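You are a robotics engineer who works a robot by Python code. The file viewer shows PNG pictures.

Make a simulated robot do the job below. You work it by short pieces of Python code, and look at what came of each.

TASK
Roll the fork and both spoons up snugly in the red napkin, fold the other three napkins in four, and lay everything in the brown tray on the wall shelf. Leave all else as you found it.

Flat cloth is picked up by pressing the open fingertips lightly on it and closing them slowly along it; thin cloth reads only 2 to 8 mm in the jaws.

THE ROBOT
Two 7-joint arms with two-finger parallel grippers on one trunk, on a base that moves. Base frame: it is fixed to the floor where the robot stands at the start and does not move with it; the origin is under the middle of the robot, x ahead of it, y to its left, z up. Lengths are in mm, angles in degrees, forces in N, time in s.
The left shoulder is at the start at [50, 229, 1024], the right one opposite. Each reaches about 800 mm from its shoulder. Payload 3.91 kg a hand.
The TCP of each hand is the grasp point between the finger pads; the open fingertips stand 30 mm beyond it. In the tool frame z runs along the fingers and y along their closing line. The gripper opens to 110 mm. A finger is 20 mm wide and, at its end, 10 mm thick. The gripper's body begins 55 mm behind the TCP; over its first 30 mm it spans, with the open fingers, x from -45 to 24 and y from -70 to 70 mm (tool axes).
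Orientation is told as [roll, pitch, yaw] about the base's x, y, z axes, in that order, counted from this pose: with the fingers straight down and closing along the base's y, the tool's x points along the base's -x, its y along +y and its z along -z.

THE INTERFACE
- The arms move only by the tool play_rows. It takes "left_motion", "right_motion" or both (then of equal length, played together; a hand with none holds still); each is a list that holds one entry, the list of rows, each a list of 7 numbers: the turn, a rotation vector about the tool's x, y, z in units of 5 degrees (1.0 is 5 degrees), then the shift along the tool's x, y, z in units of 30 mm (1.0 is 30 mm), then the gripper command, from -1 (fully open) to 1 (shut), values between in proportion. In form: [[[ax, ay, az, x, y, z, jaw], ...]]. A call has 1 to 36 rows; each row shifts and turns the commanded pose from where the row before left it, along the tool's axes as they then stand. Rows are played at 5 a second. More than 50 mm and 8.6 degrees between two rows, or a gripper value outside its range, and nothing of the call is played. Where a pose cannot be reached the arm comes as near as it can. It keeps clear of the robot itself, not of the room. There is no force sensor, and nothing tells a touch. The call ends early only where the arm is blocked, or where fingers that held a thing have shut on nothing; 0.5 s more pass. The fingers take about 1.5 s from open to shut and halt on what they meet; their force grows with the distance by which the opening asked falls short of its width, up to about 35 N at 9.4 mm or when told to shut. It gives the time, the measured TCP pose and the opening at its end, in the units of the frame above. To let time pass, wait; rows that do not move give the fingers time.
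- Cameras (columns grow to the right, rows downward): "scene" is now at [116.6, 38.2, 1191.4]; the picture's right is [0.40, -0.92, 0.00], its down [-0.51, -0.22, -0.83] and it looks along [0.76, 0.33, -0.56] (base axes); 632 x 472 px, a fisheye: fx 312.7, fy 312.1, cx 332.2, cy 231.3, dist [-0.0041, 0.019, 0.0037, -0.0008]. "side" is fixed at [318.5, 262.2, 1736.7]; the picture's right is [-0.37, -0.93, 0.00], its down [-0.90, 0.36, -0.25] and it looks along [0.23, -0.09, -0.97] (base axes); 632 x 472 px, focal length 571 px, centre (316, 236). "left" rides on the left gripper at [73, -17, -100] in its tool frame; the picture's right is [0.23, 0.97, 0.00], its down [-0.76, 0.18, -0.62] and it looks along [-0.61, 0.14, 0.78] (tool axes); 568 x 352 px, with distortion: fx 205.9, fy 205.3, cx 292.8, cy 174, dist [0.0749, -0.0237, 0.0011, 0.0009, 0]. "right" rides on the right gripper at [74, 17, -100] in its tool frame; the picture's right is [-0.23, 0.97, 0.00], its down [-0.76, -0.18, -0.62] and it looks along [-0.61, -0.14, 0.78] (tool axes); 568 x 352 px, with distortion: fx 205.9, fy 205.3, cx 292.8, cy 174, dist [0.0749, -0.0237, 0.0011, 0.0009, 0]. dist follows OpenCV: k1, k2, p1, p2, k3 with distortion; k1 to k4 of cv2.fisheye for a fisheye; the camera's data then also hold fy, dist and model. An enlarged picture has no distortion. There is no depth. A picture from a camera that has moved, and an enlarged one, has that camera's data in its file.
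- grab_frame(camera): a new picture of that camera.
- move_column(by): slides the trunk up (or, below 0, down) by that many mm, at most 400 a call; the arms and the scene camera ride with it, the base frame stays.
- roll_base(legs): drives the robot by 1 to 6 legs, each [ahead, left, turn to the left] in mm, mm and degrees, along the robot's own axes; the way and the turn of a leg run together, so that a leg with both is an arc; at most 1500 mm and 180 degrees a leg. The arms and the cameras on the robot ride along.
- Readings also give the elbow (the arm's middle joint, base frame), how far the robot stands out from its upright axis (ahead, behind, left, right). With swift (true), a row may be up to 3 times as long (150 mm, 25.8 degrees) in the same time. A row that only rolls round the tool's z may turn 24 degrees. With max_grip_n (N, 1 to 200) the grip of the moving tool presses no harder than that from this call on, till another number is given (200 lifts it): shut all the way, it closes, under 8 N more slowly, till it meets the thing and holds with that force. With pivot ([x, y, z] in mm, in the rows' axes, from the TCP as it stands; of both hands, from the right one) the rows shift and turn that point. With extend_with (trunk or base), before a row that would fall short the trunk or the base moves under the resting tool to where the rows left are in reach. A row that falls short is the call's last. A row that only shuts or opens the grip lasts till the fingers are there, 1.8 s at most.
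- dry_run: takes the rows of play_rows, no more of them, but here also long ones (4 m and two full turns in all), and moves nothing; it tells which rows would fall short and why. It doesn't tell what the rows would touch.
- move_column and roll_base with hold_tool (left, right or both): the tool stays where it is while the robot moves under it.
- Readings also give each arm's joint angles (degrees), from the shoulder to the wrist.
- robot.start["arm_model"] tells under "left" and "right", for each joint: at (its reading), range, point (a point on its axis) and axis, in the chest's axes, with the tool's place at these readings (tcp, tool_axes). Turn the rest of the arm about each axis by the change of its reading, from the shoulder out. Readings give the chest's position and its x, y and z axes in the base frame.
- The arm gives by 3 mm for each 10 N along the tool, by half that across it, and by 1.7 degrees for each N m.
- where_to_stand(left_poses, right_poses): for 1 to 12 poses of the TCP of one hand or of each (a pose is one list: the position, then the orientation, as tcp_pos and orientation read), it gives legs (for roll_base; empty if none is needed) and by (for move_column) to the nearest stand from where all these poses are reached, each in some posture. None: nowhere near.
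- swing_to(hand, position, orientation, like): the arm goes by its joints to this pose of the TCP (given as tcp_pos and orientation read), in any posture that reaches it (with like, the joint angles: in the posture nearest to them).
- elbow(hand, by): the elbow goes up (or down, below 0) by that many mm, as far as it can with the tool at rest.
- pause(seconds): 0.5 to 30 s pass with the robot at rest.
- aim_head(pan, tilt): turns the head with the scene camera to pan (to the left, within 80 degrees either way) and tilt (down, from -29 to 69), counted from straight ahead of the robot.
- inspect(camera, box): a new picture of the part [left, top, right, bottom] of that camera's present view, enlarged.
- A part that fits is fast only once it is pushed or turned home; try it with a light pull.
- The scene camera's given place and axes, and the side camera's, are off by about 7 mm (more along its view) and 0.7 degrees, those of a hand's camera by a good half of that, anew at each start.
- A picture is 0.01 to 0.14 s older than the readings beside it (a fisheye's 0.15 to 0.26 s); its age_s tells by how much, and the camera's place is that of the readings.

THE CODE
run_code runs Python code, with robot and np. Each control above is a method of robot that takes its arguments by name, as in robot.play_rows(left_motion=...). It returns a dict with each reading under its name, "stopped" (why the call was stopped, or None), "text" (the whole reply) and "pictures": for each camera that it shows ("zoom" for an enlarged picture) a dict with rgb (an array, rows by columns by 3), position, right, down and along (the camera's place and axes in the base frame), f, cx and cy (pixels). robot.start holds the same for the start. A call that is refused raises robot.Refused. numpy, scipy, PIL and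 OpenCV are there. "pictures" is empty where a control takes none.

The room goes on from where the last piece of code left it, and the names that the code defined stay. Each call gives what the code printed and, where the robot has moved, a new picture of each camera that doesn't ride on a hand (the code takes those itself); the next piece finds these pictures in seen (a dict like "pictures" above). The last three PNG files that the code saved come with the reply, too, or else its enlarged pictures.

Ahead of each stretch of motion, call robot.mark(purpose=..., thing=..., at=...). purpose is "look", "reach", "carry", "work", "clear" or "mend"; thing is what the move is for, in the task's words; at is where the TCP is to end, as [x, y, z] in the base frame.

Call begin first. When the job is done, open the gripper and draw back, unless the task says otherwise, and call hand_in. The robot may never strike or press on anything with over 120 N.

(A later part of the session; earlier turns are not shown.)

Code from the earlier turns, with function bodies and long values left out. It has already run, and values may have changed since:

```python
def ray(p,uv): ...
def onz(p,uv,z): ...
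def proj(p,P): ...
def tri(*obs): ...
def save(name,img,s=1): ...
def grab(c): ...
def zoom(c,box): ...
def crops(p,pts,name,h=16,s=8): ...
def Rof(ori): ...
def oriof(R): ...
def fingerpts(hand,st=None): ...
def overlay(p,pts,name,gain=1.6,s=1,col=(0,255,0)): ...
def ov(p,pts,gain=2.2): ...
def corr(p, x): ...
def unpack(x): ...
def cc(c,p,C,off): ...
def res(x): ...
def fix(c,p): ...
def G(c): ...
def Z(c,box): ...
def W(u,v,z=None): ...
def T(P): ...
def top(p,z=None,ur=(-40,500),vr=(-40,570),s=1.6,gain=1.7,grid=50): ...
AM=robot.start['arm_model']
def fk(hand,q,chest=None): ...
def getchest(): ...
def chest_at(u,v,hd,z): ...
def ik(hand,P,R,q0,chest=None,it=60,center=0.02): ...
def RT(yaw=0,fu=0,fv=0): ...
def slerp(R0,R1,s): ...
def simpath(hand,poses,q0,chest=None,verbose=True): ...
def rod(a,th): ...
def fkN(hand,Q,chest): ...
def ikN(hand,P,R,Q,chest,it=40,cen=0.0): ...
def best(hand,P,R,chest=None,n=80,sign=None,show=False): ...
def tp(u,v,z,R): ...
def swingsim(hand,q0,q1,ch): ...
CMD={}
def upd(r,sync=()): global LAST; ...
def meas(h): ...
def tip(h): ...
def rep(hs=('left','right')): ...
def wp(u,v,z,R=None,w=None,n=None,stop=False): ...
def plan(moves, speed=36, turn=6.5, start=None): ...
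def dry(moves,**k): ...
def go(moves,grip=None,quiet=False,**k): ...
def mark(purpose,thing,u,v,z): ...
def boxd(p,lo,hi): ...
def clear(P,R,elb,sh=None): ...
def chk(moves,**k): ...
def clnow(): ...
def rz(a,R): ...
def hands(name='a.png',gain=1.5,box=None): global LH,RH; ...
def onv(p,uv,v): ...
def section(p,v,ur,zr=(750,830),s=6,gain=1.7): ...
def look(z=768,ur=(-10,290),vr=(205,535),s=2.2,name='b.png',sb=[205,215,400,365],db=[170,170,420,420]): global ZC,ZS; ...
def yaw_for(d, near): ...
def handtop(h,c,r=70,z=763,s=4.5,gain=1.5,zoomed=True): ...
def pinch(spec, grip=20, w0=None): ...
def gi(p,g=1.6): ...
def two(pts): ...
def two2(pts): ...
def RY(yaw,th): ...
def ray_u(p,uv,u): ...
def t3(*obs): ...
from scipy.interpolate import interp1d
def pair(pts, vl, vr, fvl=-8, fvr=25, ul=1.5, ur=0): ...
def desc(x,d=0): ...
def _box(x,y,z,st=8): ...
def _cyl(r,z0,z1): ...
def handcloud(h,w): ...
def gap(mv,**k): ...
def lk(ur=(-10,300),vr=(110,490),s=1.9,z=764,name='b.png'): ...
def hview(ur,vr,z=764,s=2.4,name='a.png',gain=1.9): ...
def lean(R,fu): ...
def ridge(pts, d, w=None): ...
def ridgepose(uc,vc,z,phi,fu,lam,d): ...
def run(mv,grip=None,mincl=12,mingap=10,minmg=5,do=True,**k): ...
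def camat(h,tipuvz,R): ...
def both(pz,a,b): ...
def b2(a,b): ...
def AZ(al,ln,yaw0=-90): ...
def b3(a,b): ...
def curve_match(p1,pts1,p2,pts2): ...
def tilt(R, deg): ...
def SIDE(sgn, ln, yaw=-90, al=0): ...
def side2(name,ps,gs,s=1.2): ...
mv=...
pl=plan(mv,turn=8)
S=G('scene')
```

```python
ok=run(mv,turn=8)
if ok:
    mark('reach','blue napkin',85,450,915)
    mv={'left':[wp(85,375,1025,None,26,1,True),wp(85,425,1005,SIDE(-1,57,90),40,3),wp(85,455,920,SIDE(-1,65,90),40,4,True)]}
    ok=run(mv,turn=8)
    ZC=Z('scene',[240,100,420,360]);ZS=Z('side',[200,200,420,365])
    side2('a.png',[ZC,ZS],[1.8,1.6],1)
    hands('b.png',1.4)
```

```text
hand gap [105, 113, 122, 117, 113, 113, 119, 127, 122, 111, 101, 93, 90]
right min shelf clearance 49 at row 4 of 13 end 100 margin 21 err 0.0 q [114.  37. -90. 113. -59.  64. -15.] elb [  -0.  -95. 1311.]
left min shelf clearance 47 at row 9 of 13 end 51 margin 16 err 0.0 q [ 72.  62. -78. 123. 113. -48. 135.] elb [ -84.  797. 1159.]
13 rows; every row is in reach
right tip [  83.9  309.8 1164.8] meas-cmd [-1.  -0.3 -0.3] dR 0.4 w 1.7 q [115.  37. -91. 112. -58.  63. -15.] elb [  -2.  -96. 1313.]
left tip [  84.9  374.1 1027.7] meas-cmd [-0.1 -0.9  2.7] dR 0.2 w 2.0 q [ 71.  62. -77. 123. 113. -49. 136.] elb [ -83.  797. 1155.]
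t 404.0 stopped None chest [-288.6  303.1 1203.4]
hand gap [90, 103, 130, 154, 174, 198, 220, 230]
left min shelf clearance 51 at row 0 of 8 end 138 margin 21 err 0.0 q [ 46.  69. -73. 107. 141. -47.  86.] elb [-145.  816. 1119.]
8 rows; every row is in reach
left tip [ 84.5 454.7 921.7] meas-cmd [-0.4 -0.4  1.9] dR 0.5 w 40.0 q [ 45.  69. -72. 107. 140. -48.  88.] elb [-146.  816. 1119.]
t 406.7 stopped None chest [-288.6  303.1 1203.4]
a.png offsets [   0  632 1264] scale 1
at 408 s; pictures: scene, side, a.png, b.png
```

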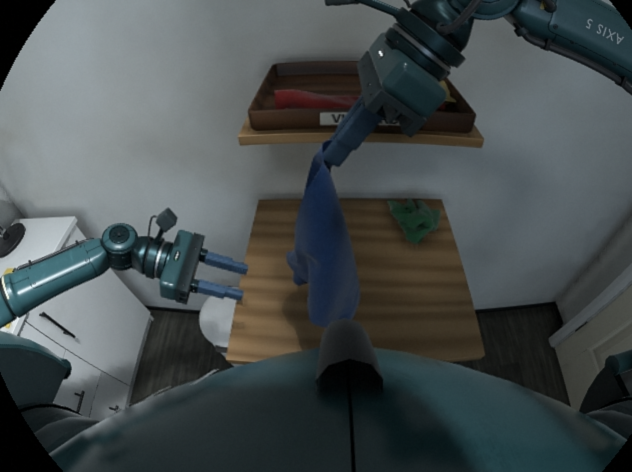

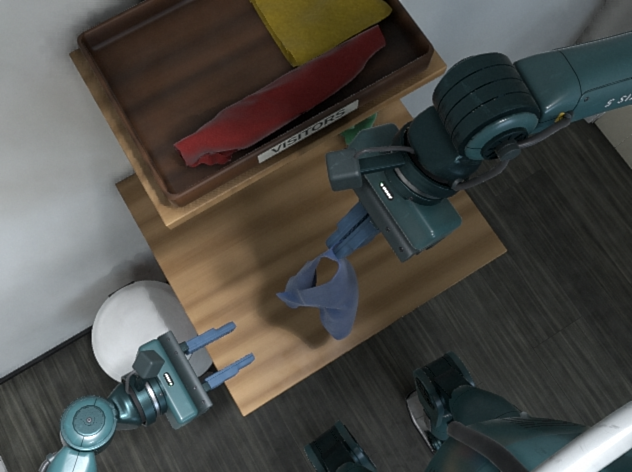

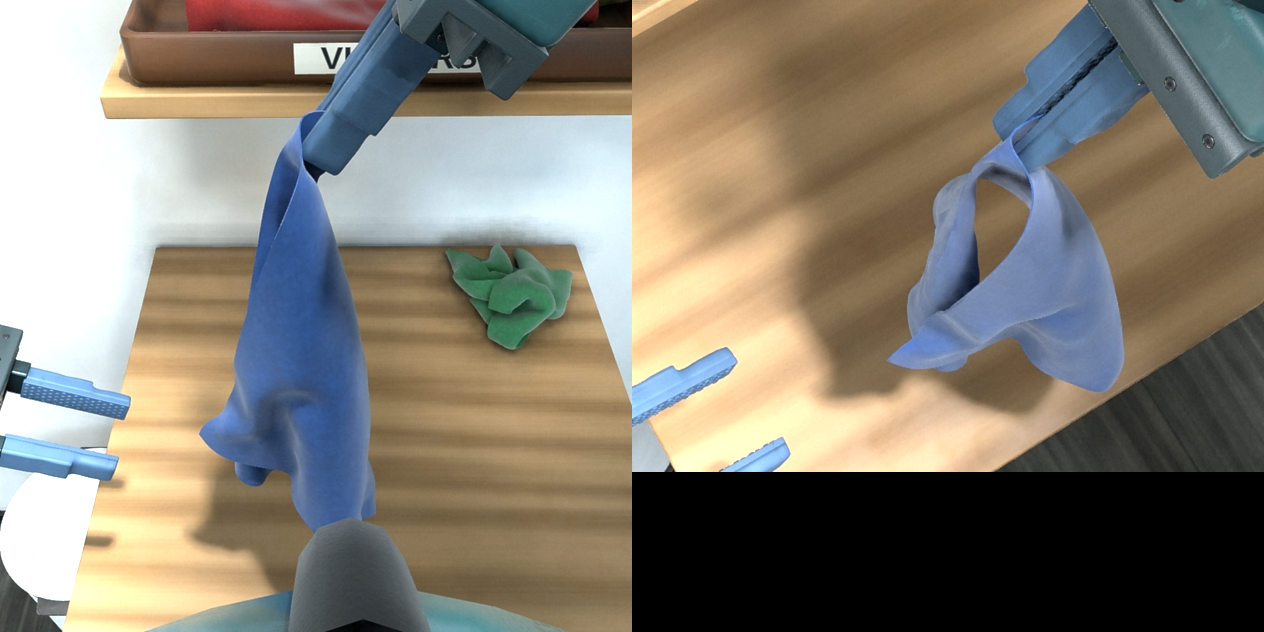

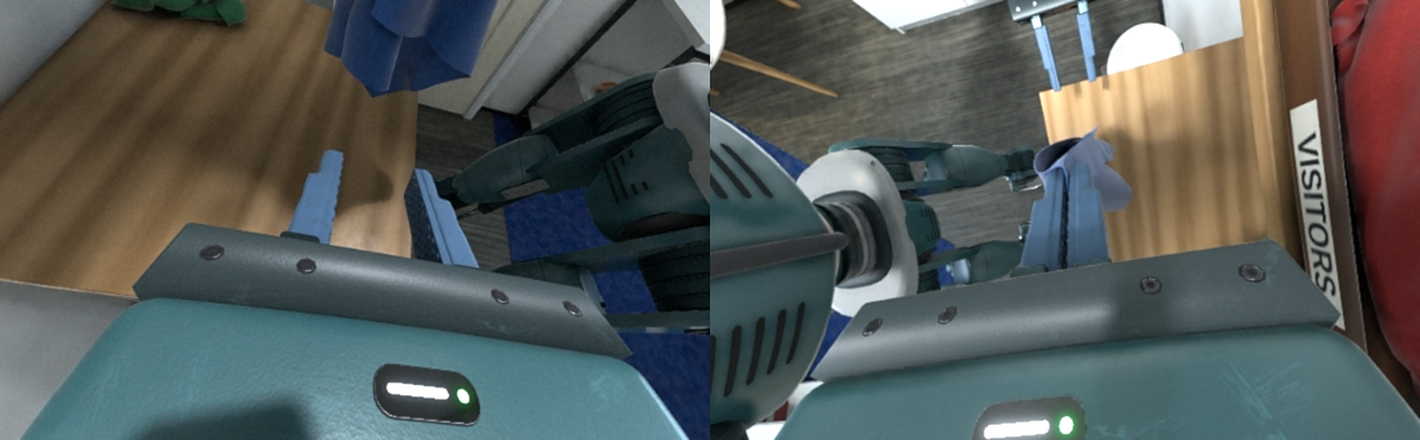

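```python
ZC=Z('scene',[270,225,340,305]);ZS=Z('side',[265,260,345,320])
ZL=Z('left',[240,0,420,110]);ZR=Z('right',[250,80,350,180])
side2('a.png',[ZC,ZS],[2.0,1.7],1)
side2('b.png',[ZL,ZR],[2.2,1.4],1)
```

```text
a.png offsets [   0  632 1264] scale 1
b.png offsets [   0  568 1136] scale 1
at 411 s; pictures: a.png, b.png
```

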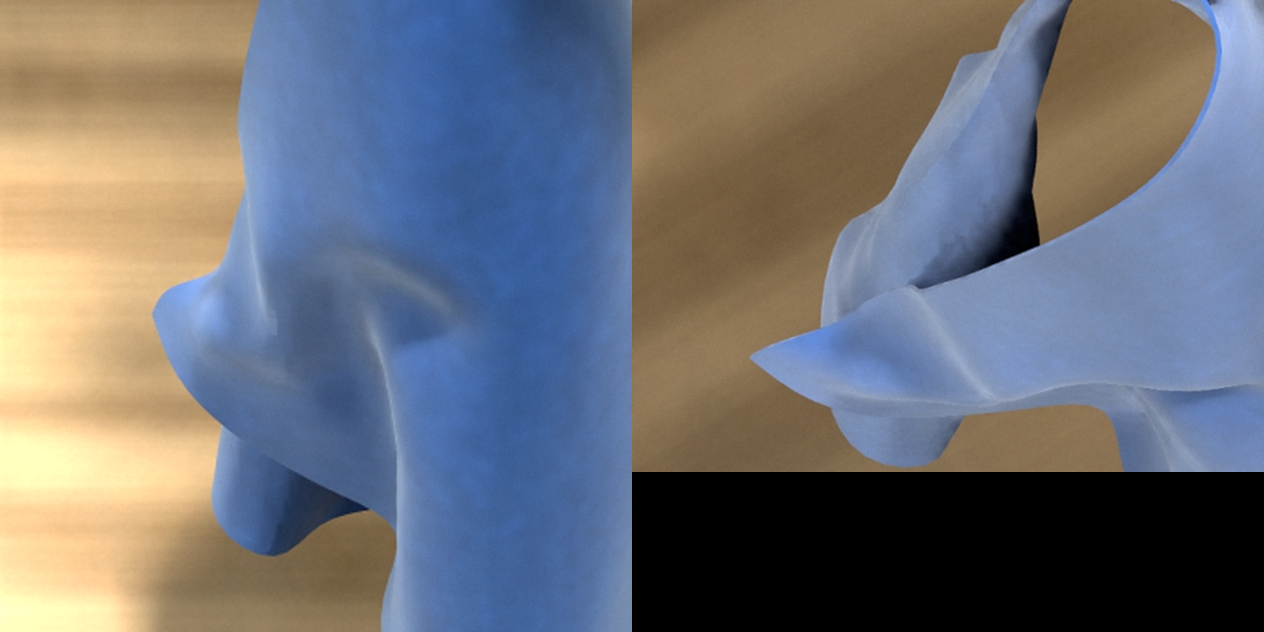

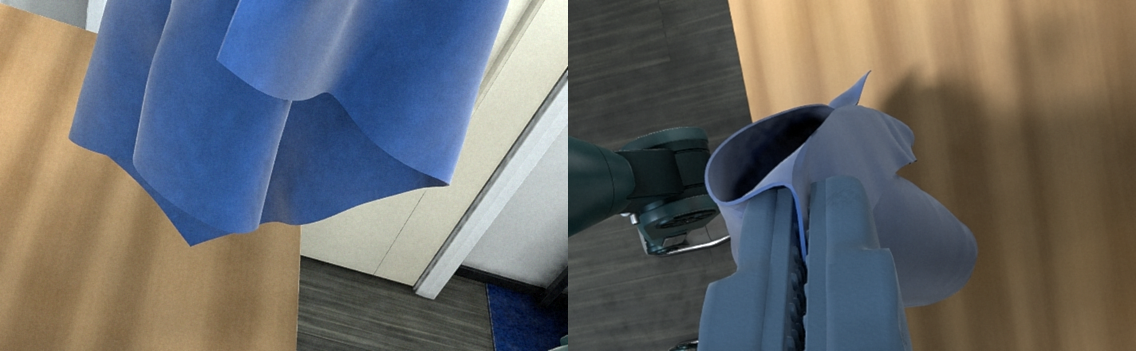

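```python
c=t3((ZC,(152,314)),(ZS,(750-632,357)),(ZL,(217,59)),(ZR,(870-568,70)));print(c, np.linalg.norm(c[0]-np.array(tip('right'))))
print('upper edge')
curve_match(ZS,[(140,345),(170,333),(200,322),(240,300),(280,287)],ZC,[(152,314),(165,293),(190,280),(215,270),(232,240),(245,195),(240,120),(250,50)])
curve_match(ZL,[(222,42),(230,22),(238,3)],ZC,[(152,314),(165,293),(190,280),(215,270),(232,240),(245,195),(240,120),(250,50)])
print('lower edge')
curve_match(ZL,[(232,73),(250,86),(275,97),(300,99),(328,92)],ZC,[(152,314),(165,350),(190,392),(225,428),(280,462),(340,492),(380,513),(397,535)])
```

```text
(array([ 95. , 387.4, 963. ]), array([1.5, 1. , 1.3, 2.5])) 217.10386460744175
upper edge
    [ 93.4 384.2 970.5] 0.0
    [ 91.6 379.1 976.7] 0.0
    [ 89.8 374.  982.1] 0.0
    [ 87.2 367.2 998.5] 0.0
    [  81.5  362.2 1028.1] 0.0
    [ 94.  385.9 966.9] 0.0
    [ 93.4 384.5 970.2] 0.0
    [ 92.6 382.4 972.9] 0.0
lower edge
    [ 90.4 386.7 962.1] 0.0
    [ 85.4 384.  959.2] 0.0
    [ 78.3 378.5 955.5] 0.0
    [ 70.3 366.6 950.4] 0.0
    [ 58.  339.6 940. ] 0.0
at 411 s; pictures: none, as the robot has not moved
```

```python
mark('reach','blue napkin',81,376,964)
Rg=SIDE(-1,67,90,-40)
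mv={'left':[wp(113,418,975,SIDE(-1,67,90,-36),40,5),wp(81,376,964,Rg,36,4,True)]}
ok=run(mv,turn=8)
if ok:
    ZC=Z('scene',[240,205,340,305]);ZS=Z('side',[230,240,350,330])
    ZL=Z('left',[220,40,400,190])
    side2('a.png',[ZC,ZS],[2.0,1.7],1)
    save('b.png',gi(ZL,2.0),1.3)
```

```text
hand gap [222, 212, 200, 188, 178, 170, 158, 142, 129, 124]
left min shelf clearance 28 at row 6 of 10 end 43 margin 24 err 0.0 q [ 60.  40. -74.  85. 135. -86.  86.] elb [ -21.  719. 1085.]
10 rows; every row is in reach
left tip [ 80.9 375.2 965.2] meas-cmd [-0.  -0.9  1.3] dR 0.4 w 37.1 q [ 62.  40. -76.  85. 137. -85.  86.] elb [ -19.  719. 1093.]
t 413.8 stopped None chest [-288.5  302.9 1204.6]
a.png offsets [   0  632 1264] scale 1
at 414 s; pictures: scene, side, a.png, b.png
```

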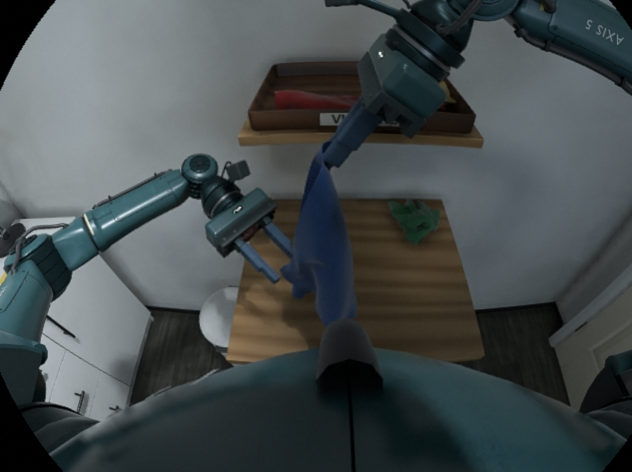

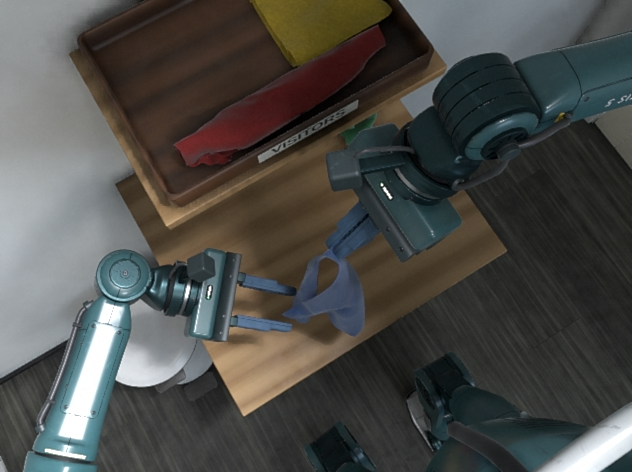

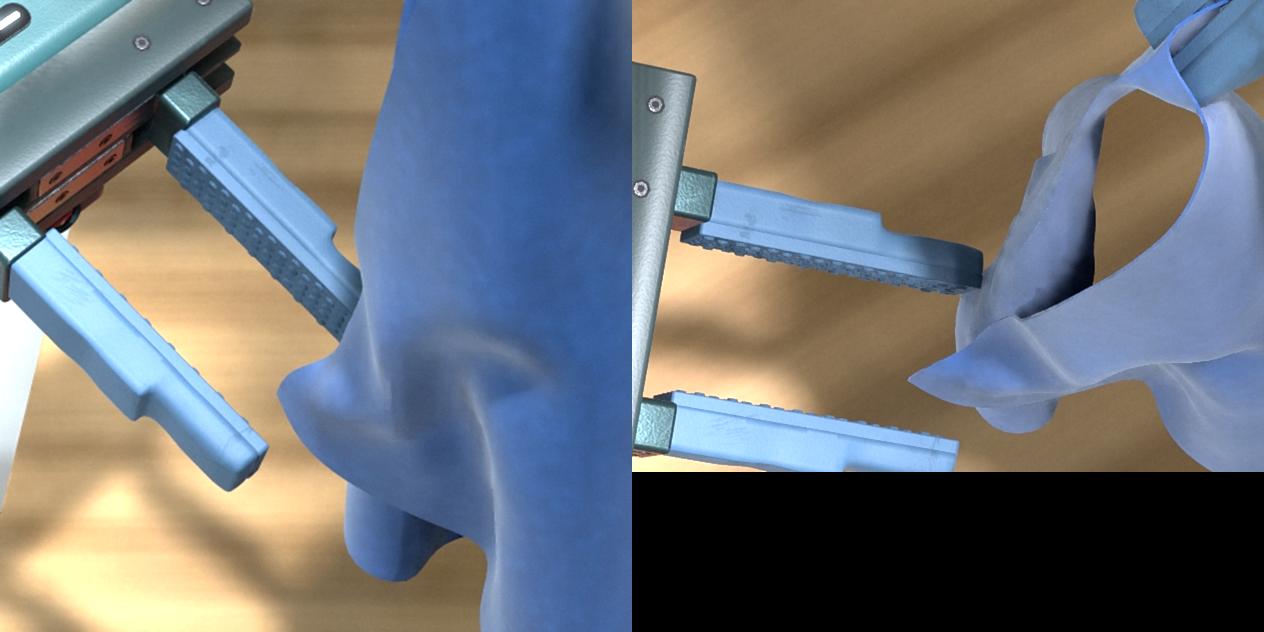

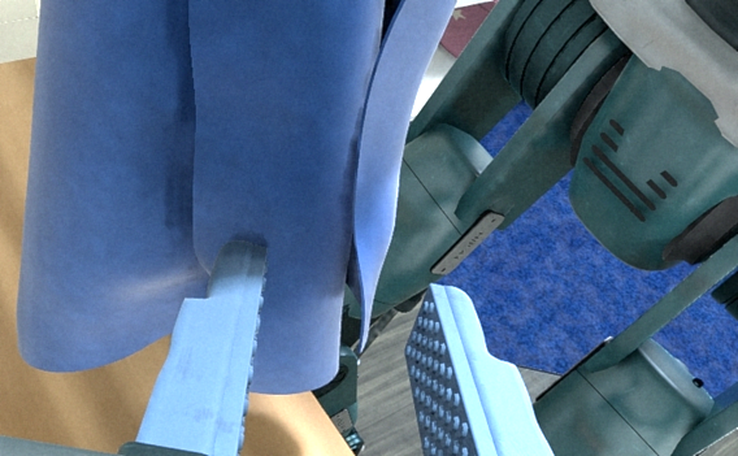

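```python
c=t3((ZC,(277,393)),(ZS,(908-632,380)),(ZL,(362/1.3,355/1.3)));print(c)
P,R=meas('left')
def intool(h,t):
    P,R=meas(h); return np.round(R.T@(W(*t)-P)-[0,0,30],1)
print(intool('left',c[0]))
c2=t3((ZC,(277,393)),(ZL,(362/1.3,355/1.3)));print(c2,intool('left',c2[0]))
print('near fingertip top inner',t3((ZC,(268,447)),(ZS,(959-632,441)),(ZL,(432/1.3,285/1.3))))
print(T(fingerpts('left')).round(0))
print('tool y',T(P+R[:,1])-T(P),np.round(R[:,1],2))
```

```text
(array([ 84.8, 389.8, 966.6]), array([1.8, 0.7, 1.2]))
[ -4.1   6.4 -13.1]
(array([ 85.1, 389.6, 966.7]), array([1.5, 1.5])) [ -4.    6.1 -13.2]
near fingertip top inner (array([ 63.8, 386.9, 975.8]), array([0.4, 0.6, 0.3]))
[[ 64. 384. 975.]
 [ 57. 391. 975.]
 [ 62. 397. 956.]
 [ 69. 390. 956.]
 [ 93. 360. 974.]
 [100. 354. 974.]
 [105. 360. 956.]
 [ 98. 366. 956.]]
tool y [-0.8  0.6  0. ] [-0.9  0.5  0. ]
at 414 s; pictures: none, as the robot has not moved
```

```python
P,R,w=CMD['left']
t=T(P+30*R[:,2]+R@np.array([4,6.5,5.5]))
print(t)
mark('reach','blue napkin',*t)
r=go({'left':[wp(*t,None,20,3,True),wp(*t,None,0,1)]},grip=25)
ZC=Z('scene',[240,205,340,305]);ZS=Z('side',[230,255,350,345])
ZL=Z('left',[220,40,400,190])
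side2('a.png',[ZC,ZS],[2.0,1.7],1)
save('b.png',gi(ZL,2.0),1.3)
```

```text
[ 71.8 375.1 965.5]
left tip [ 71.2 374.5 966.5] meas-cmd [-0.6 -0.7  1.1] dR 0.5 w 1.7 q [ 62.  42. -76.  88. 137. -83.  86.] elb [ -23.  725. 1093.]
t 416.3 stopped None chest [-288.6  303.  1204.6]
a.png offsets [   0  632 1264] scale 1
at 417 s; pictures: scene, side, a.png, b.png
```

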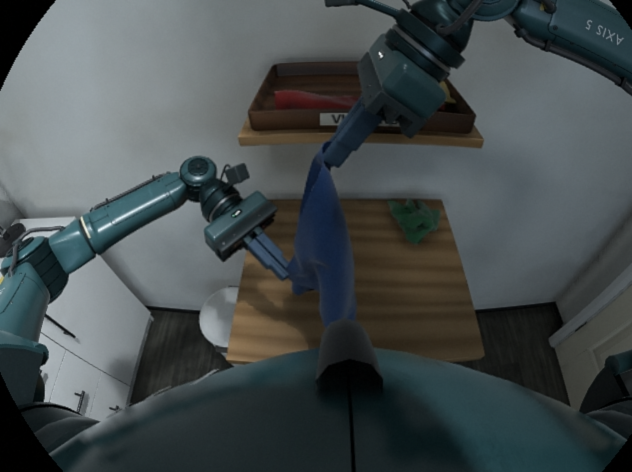

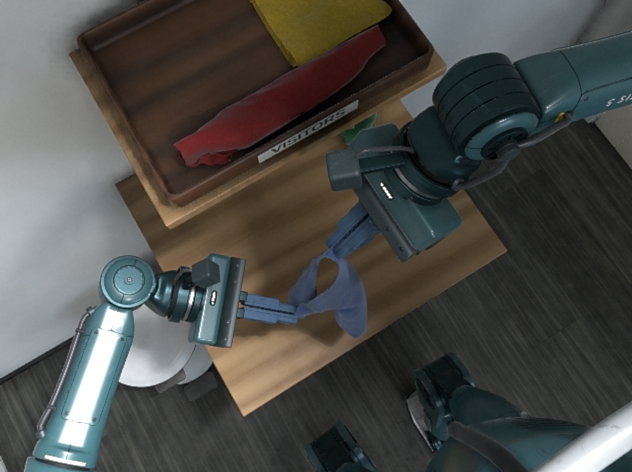

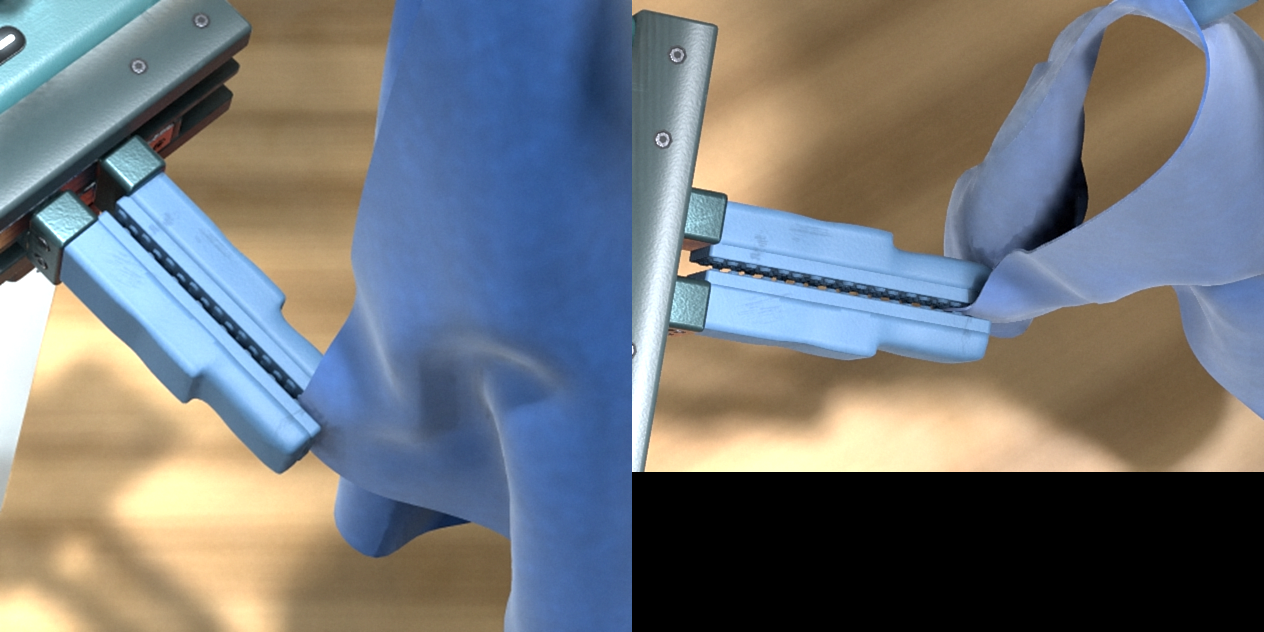

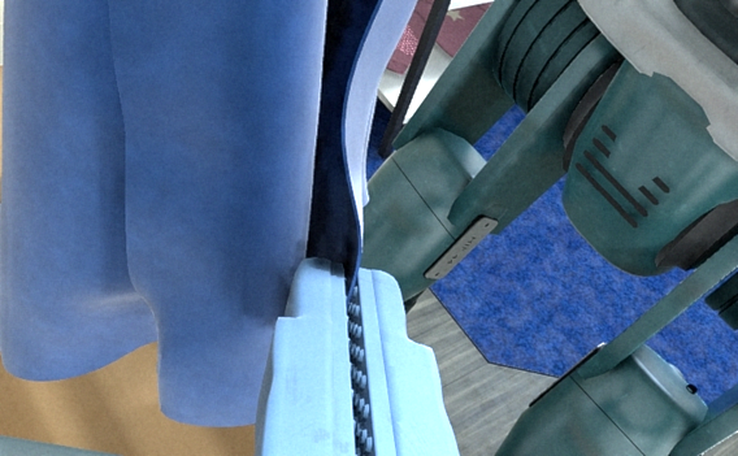

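```python
mark('work','blue napkin',55,183,1072)
mv={'right':[wp(68,235,1135,RT(-90,0,29),None,5),wp(55,183,1072.5,RT(-90,0,25),None,5,True)],
    'left':[wp(63,416,1005,SIDE(-1,48,90,-18),None,5),wp(56.5,420,1071,RT(90,0,-27),None,5,True)]}
pl=plan(mv,turn=8)
print([int(np.linalg.norm((a[0]+30*a[1][:,2])-(b[0]+30*b[1][:,2]))) for a,b in zip(pl['left'][1],pl['right'][1])])
ok=run(mv,turn=8)
if ok:
    ZC=Z('scene',[210,140,480,370]);ZS=Z('side',[200,180,460,375])
    side2('a.png',[ZC,ZS],[1.8,1.6],1)
    hands('b.png',1.4)
```

```text
[207, 208, 213, 219, 222, 222, 222, 227, 233, 237]
hand gap [124, 137, 154, 172, 185, 192, 176, 166, 161, 161]
right min shelf clearance 87 at row 7 of 10 end 87 margin 15 err 0.0 q [110.  59. -98. 129. -67.  68. -23.] elb [ -72. -182. 1263.]
left min shelf clearance 47 at row 0 of 10 end 86 margin 13 err 0.0 q [ 90.  59. -77. 128. 108. -75. 159.] elb [ -65.  789. 1210.]
10 rows; every row is in reach
right tip [  54.3  182.7 1072.6] meas-cmd [-0.7 -0.4  0.1] dR 0.2 w 1.7 q [110.  60. -98. 129. -67.  68. -23.] elb [ -73. -183. 1261.]
left tip [  56.3  419.8 1072.6] meas-cmd [-0.3 -0.2  1.6] dR 0.2 w 1.7 q [ 89.  59. -75. 128. 108. -76. 160.] elb [ -64.  789. 1207.]
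t 419.5 stopped None chest [-288.7  303.2 1205.2]
a.png offsets [   0  632 1264] scale 1
at 420 s; pictures: scene, side, a.png, b.png
```

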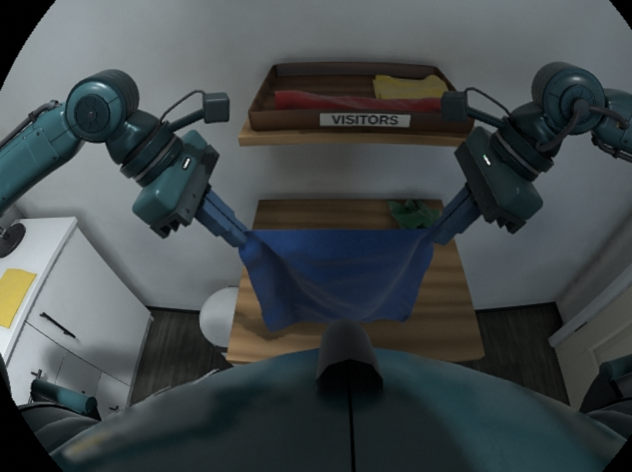

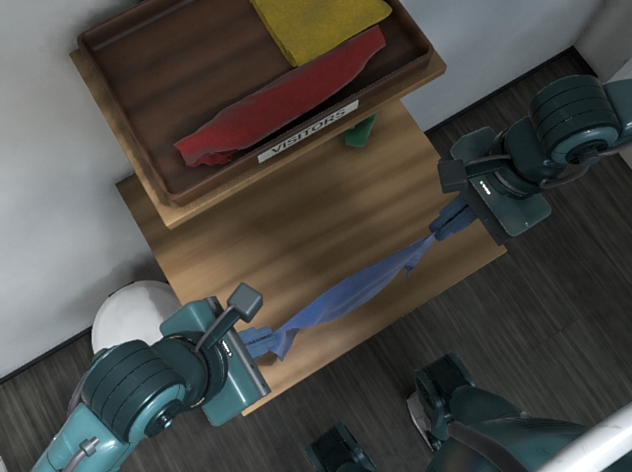

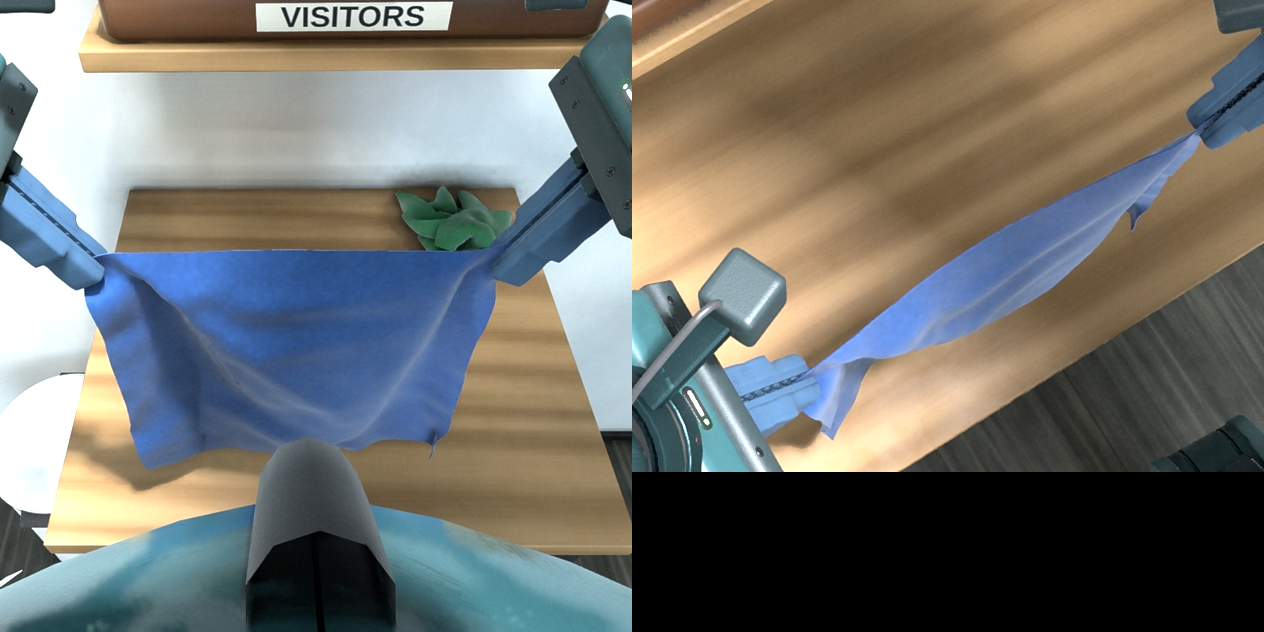

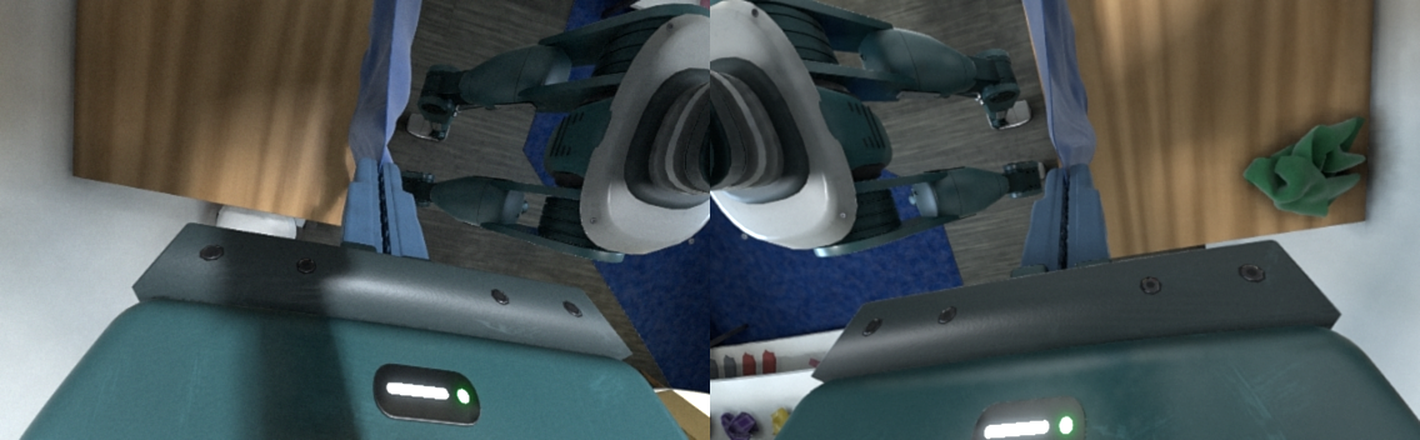

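```python
cs=[(105,254),(150,253),(200,252),(250,251),(300,250),(350,250),(400,250),(450,251),(492,249)]
ds=[(808-632,374),(840-632,349),(870-632,324),(910-632,291),(950-632,260),(1000-632,229),(1050-632,204),(1100-632,180),(1150-632,156),(1196-632,131)]
c2=interp1d(np.arange(len(ds)),np.array(ds,float),axis=0)(np.linspace(0,len(ds)-1,400))
pts=np.array([T(min((tri((ZC,a),(ZS,q)) for q in c2),key=lambda r:np.max(r[1]))[0]) for a in cs]).reshape(-1,3)
print(pts.round(0), np.linalg.norm(np.diff(pts,axis=0),axis=1).sum(), np.linalg.norm(pts[0]-pts[-1]))
print('bl',t3((ZC,(148,470)),(ZS,(833-632,439))),'br',t3((ZC,(429,459)),(ZS,(1133-632,230))))
save('a.png',gi(Z('scene',[370,280,440,340]),2.0))
```

```text
[[  54.  409. 1090.]
 [  57.  385. 1086.]
 [  61.  358. 1082.]
 [  65.  329. 1079.]
 [  65.  301. 1079.]
 [  62.  272. 1082.]
 [  59.  245. 1086.]
 [  56.  217. 1088.]
 [  55.  197. 1091.]] 215.23182663560686 212.4835830563039
bl (array([ 37.4, 426.2, 834.7]), array([0.3, 0.3])) br (array([ 50.3, 188.1, 827.7]), array([0.5, 0.5]))
at 421 s; pictures: a.png
```

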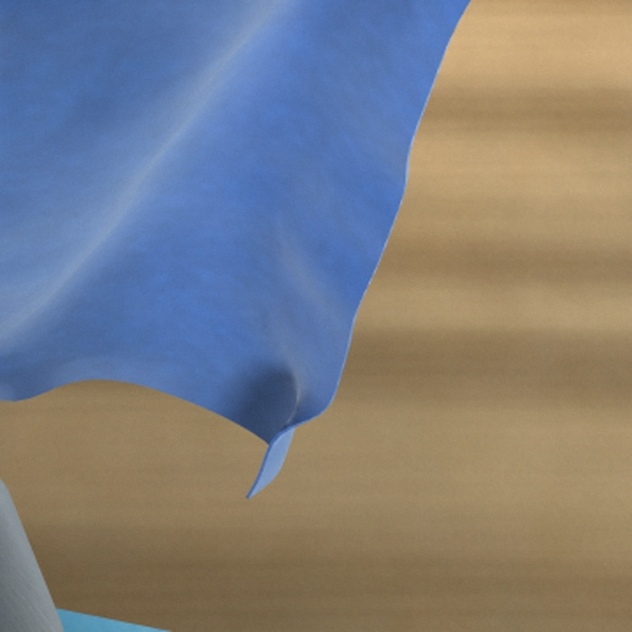

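```python
def pair2(pts,vl,vr,fv=25,ul=1.5,ur=0):
    return {'left':[wp(u+ul,vl,z-1,RT(90-dy,fu,-fv*k),None,n,st) for (u,z,fu,dy,k,n,st) in pts],
            'right':[wp(u+ur,vr,z+0.5,RT(-90+dy,fu,fv*k),None,n,st) for (u,z,fu,dy,k,n,st) in pts]}
F=False;Tr=True
mark('work','blue napkin',243,182,880)
mv=pair2([(50,1050,3,0,1,2,F),(77,1010,10,0,.95,3,F),(135,953,20,0,.85,3,F),(195,903,29,0,.75,3,F),(243,878,33,0,.7,3,Tr)],421,182)
ok=run(mv)
if ok:
    lk()
    hands('a.png',1.4)
```

```text
hand gap [159, 157, 155, 153, 151, 146, 142, 137, 132, 128, 124, 121, 119, 118]
left min shelf clearance 48 at row 7 of 14 end 52 margin 10 err 0.0 q [ 67.  45. -89. 105.  45. -50. 158.] elb [ -25.  738. 1114.]
right min shelf clearance 46 at row 13 of 14 end 46 margin 10 err 0.0 q [  84.   44. -110.  106. -134.   41.  -10.] elb [  -4. -127. 1172.]
14 rows; every row is in reach
left tip [244.4 421.8 878.3] meas-cmd [0.  0.6 1.4] dR 0.6 w 1.7 q [ 70.  45. -93. 105.  46. -49. 160.] elb [ -20.  737. 1125.]
right tip [242.3 182.4 879. ] meas-cmd [-0.7  0.4  0.5] dR 0.2 w 1.7 q [  85.   44. -112.  106. -134.   40.   -9.] elb [  -2. -126. 1178.]
t 424.2 stopped None chest [-288.9  303.3 1204.9]
at 425 s; pictures: scene, side, b.png, a.png
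```

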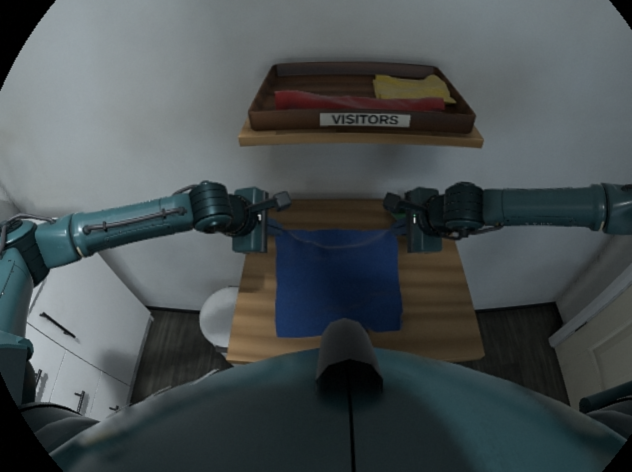

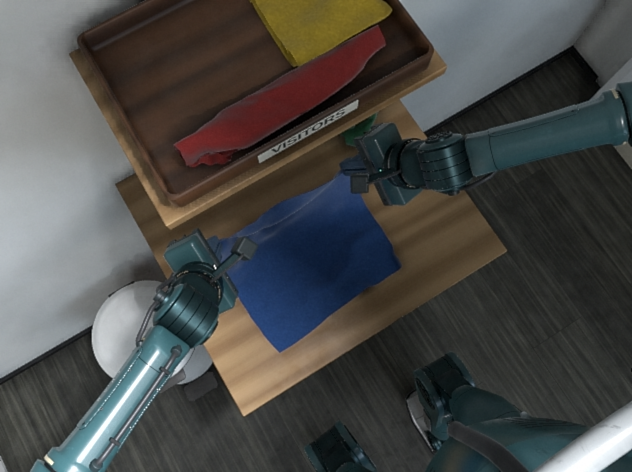

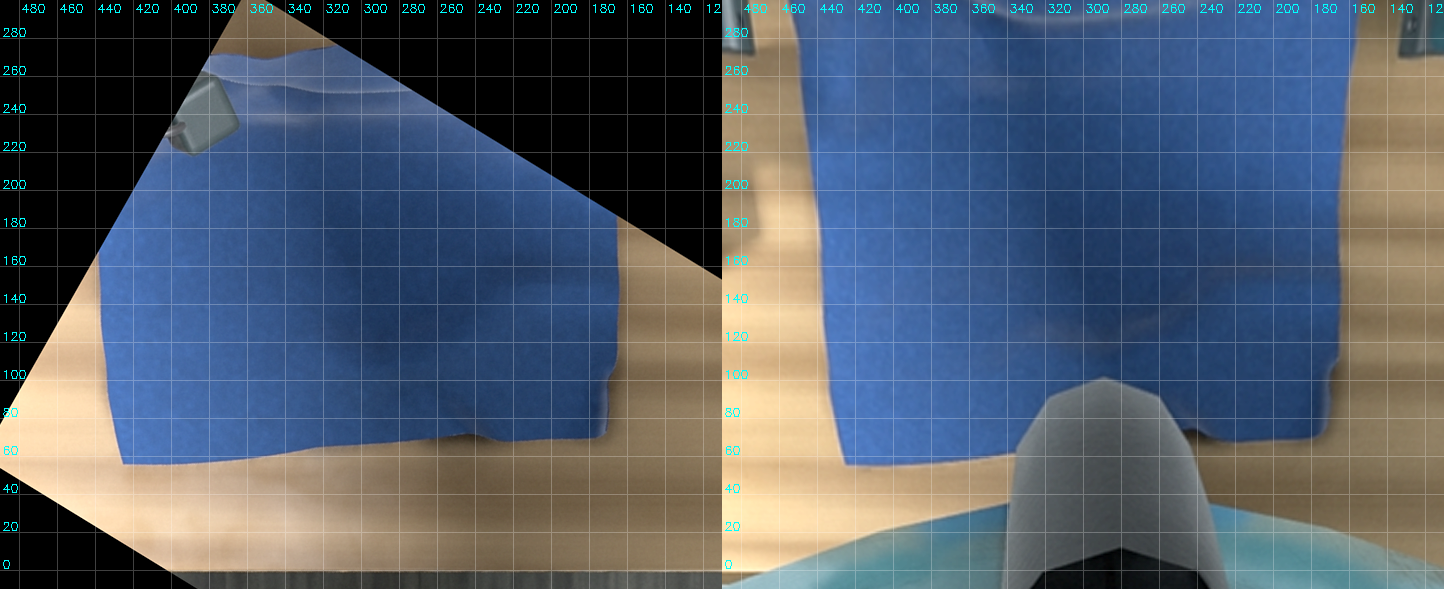

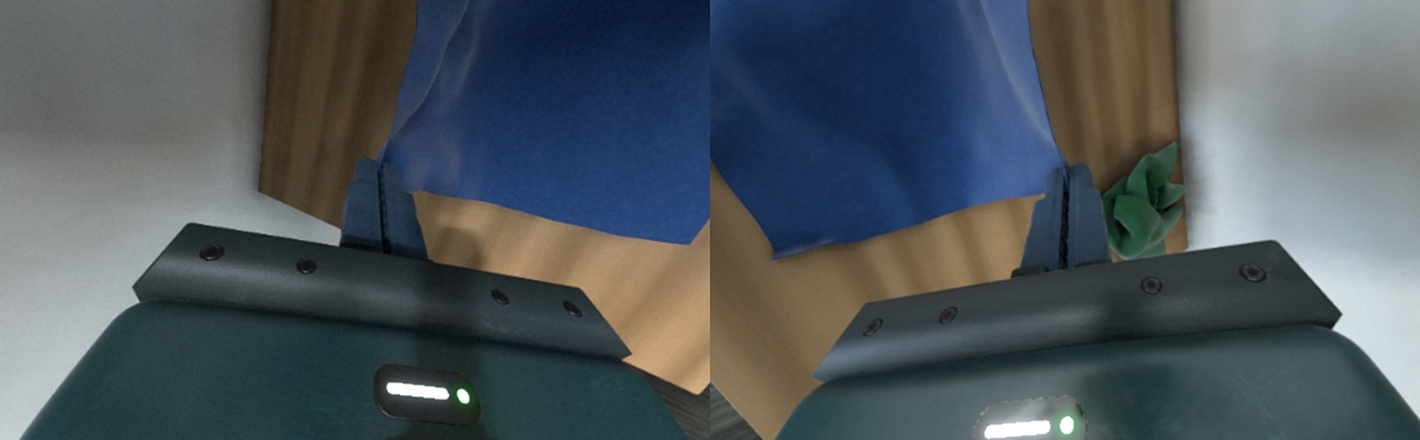

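```python
def fold2(pts,duL,duR,vl,vr):
    # pts: (u,z,fu,fv,dy,k,n,stop); k blends in the skew and the v targets
    vl0=T(CMD['left'][0]+30*CMD['left'][1][:,2])[1];vr0=T(CMD['right'][0]+30*CMD['right'][1][:,2])[1]
    return {'left':[wp(u+k*duL,vl0+k*(vl-vl0),z-1,RT(90-dy,fu,-fv),None,n,st) for (u,z,fu,fv,dy,k,n,st) in pts],
            'right':[wp(u+k*duR,vr0+k*(vr-vr0),z+.5,RT(-90+dy,fu,fv),None,n,st) for (u,z,fu,fv,dy,k,n,st) in pts]}
mark('work','blue napkin',99,180,783)
mv=fold2([(197,880,27,18,6,.25,2,F),(150,846,26,19,18,.55,3,F),(114,807,27,21,32,.85,3,F),(93,783,28,22,42,1,3,Tr)],-6,7,417,180)
ok=run(mv)
if ok:
    look(z=766,ur=(0,260),vr=(120,480),s=2.0,sb=[230,230,440,380],db=[220,190,450,375])
    hands('a.png',1.5)
```

```text
hand gap [116, 114, 112, 112, 113, 116, 121, 127, 133, 139, 143]
left min shelf clearance 62 at row 0 of 11 end 216 margin 14 err 0.0 q [  56.   52. -105.  121.   17.  -44.  141.] elb [ -72.  766. 1087.]
right min shelf clearance 55 at row 0 of 11 end 200 margin 1 err 0.2 q [  65.   52. -113.  119. -163.   40.  -35.] elb [ -56. -158. 1110.]
11 rows; every row is in reach
NOT RUN
at 425 s; pictures: scene, side
```

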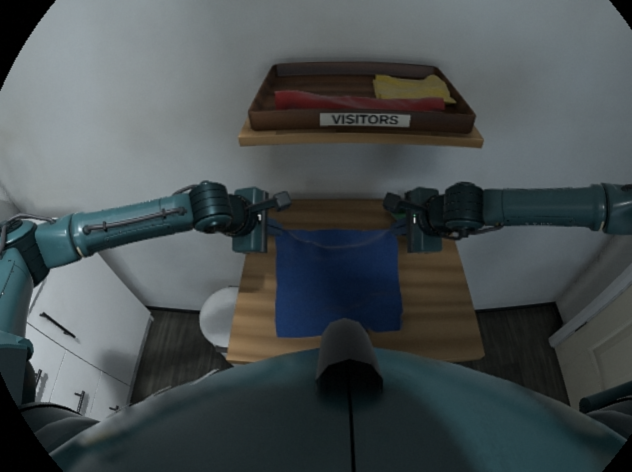

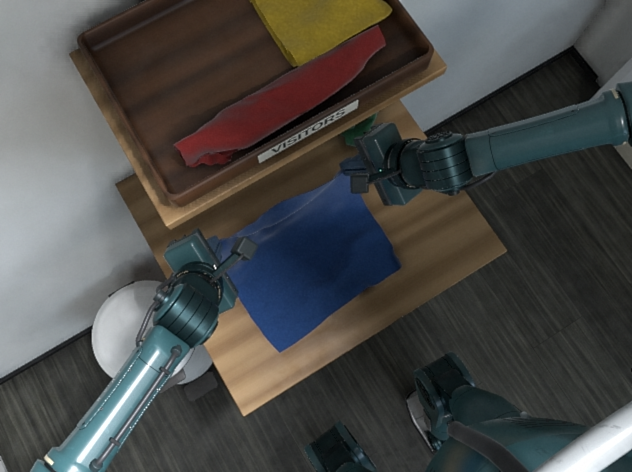

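```python
for fu,fv in ((22,22),(18,22),(20,15),(22,30)):
    mv=fold2([(197,880,25,18,6,.25,2,F),(150,846,(25+fu)/2,(18+fv)/2,18,.55,3,F),(114,807,fu,fv,32,.85,3,F),(93,783,fu,fv,42,1,3,Tr)],-6,7,417,180)
    print(fu,fv);chk(mv)
```

```text
22 22
left min shelf clearance 58 at row 0 of 11 end 195 margin 15 err 0.0 q [  60.   51. -106.  119.   30.  -43.  135.] elb [ -62.  763. 1097.]
right min shelf clearance 51 at row 0 of 11 end 179 margin 12 err 0.0 q [  75.   49. -123.  118. -152.   36.  -34.] elb [ -30. -146. 1140.]
11 rows; every row is in reach
18 22
left min shelf clearance 58 at row 0 of 11 end 181 margin 15 err 0.0 q [  62.   51. -106.  118.   38.  -42.  131.] elb [ -55.  761. 1102.]
right min shelf clearance 51 at row 0 of 11 end 165 margin 21 err 0.0 q [  78.   47. -124.  116. -143.   34.  -39.] elb [ -22. -142. 1149.]
11 rows; every row is in reach
20 15
left min shelf clearance 58 at row 0 of 11 end 183 margin 15 err 0.0 q [  63.   47. -107.  119.   33.  -53.  138.] elb [ -41.  746. 1098.]
right min shelf clearance 51 at row 0 of 11 end 165 margin 17 err 0.0 q [  79.   43. -125.  118. -147.   44.  -32.] elb [  -7. -125. 1150.]
11 rows; every row is in reach
22 30
left min shelf clearance 59 at row 0 of 11 end 205 margin 15 err 0.0 q [  58.   55. -105.  117.   34.  -30.  128.] elb [ -78.  776. 1099.]
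right min shelf clearance 51 at row 0 of 11 end 182 margin 13 err 0.0 q [  73.   53. -121.  115. -151.   24.  -40.] elb [ -49. -162. 1135.]
11 rows; every row is in reach
at 425 s; pictures: scene, side
```

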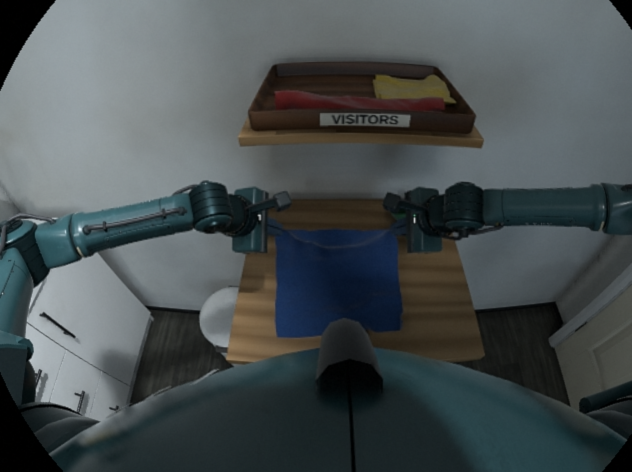

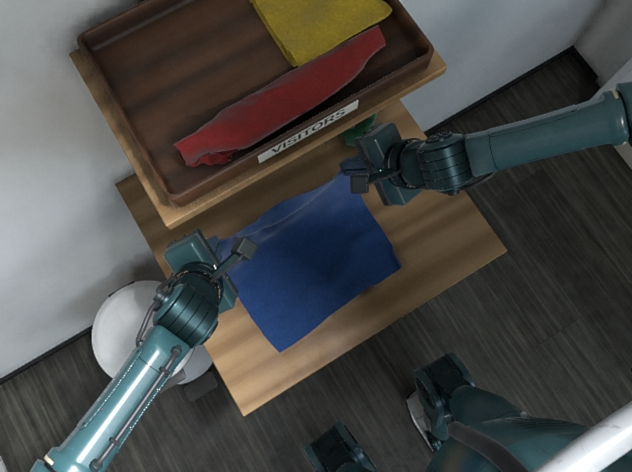

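```python
fu,fv=21,21
mv=fold2([(197,880,25,18,6,.25,2,F),(150,846,23,19.5,18,.55,3,F),(114,807,fu,fv,32,.85,3,F),(93,783,fu,fv,42,1,3,Tr)],-6,7,417,180)
ok=run(mv)
if ok:
    look(z=766,ur=(0,260),vr=(120,480),s=2.0,sb=[230,230,440,380],db=[220,190,450,375])
    hands('a.png',1.5)
```

```text
hand gap [116, 114, 113, 114, 115, 118, 122, 127, 131, 135, 137]
left min shelf clearance 58 at row 0 of 11 end 191 margin 15 err 0.0 q [  61.   51. -106.  119.   32.  -44.  135.] elb [ -58.  760. 1098.]
right min shelf clearance 51 at row 0 of 11 end 174 margin 14 err 0.0 q [  77.   48. -123.  117. -150.   37.  -34.] elb [ -25. -143. 1143.]
11 rows; every row is in reach
left tip [ 86.  417.5 783.3] meas-cmd [-1.   0.5  1.4] dR 0.3 w 1.7 q [  63.   50. -108.  119.   31.  -44.  136.] elb [ -54.  759. 1104.]
right tip [ 98.6 179.9 784. ] meas-cmd [-1.4 -0.2  0.5] dR 0.3 w 1.7 q [  74.   49. -120.  118. -149.   38.  -38.] elb [ -32. -147. 1135.]
t 427.4 stopped None chest [-288.5  302.9 1205.7]
at 427 s; pictures: scene, side, b.png, a.png
```

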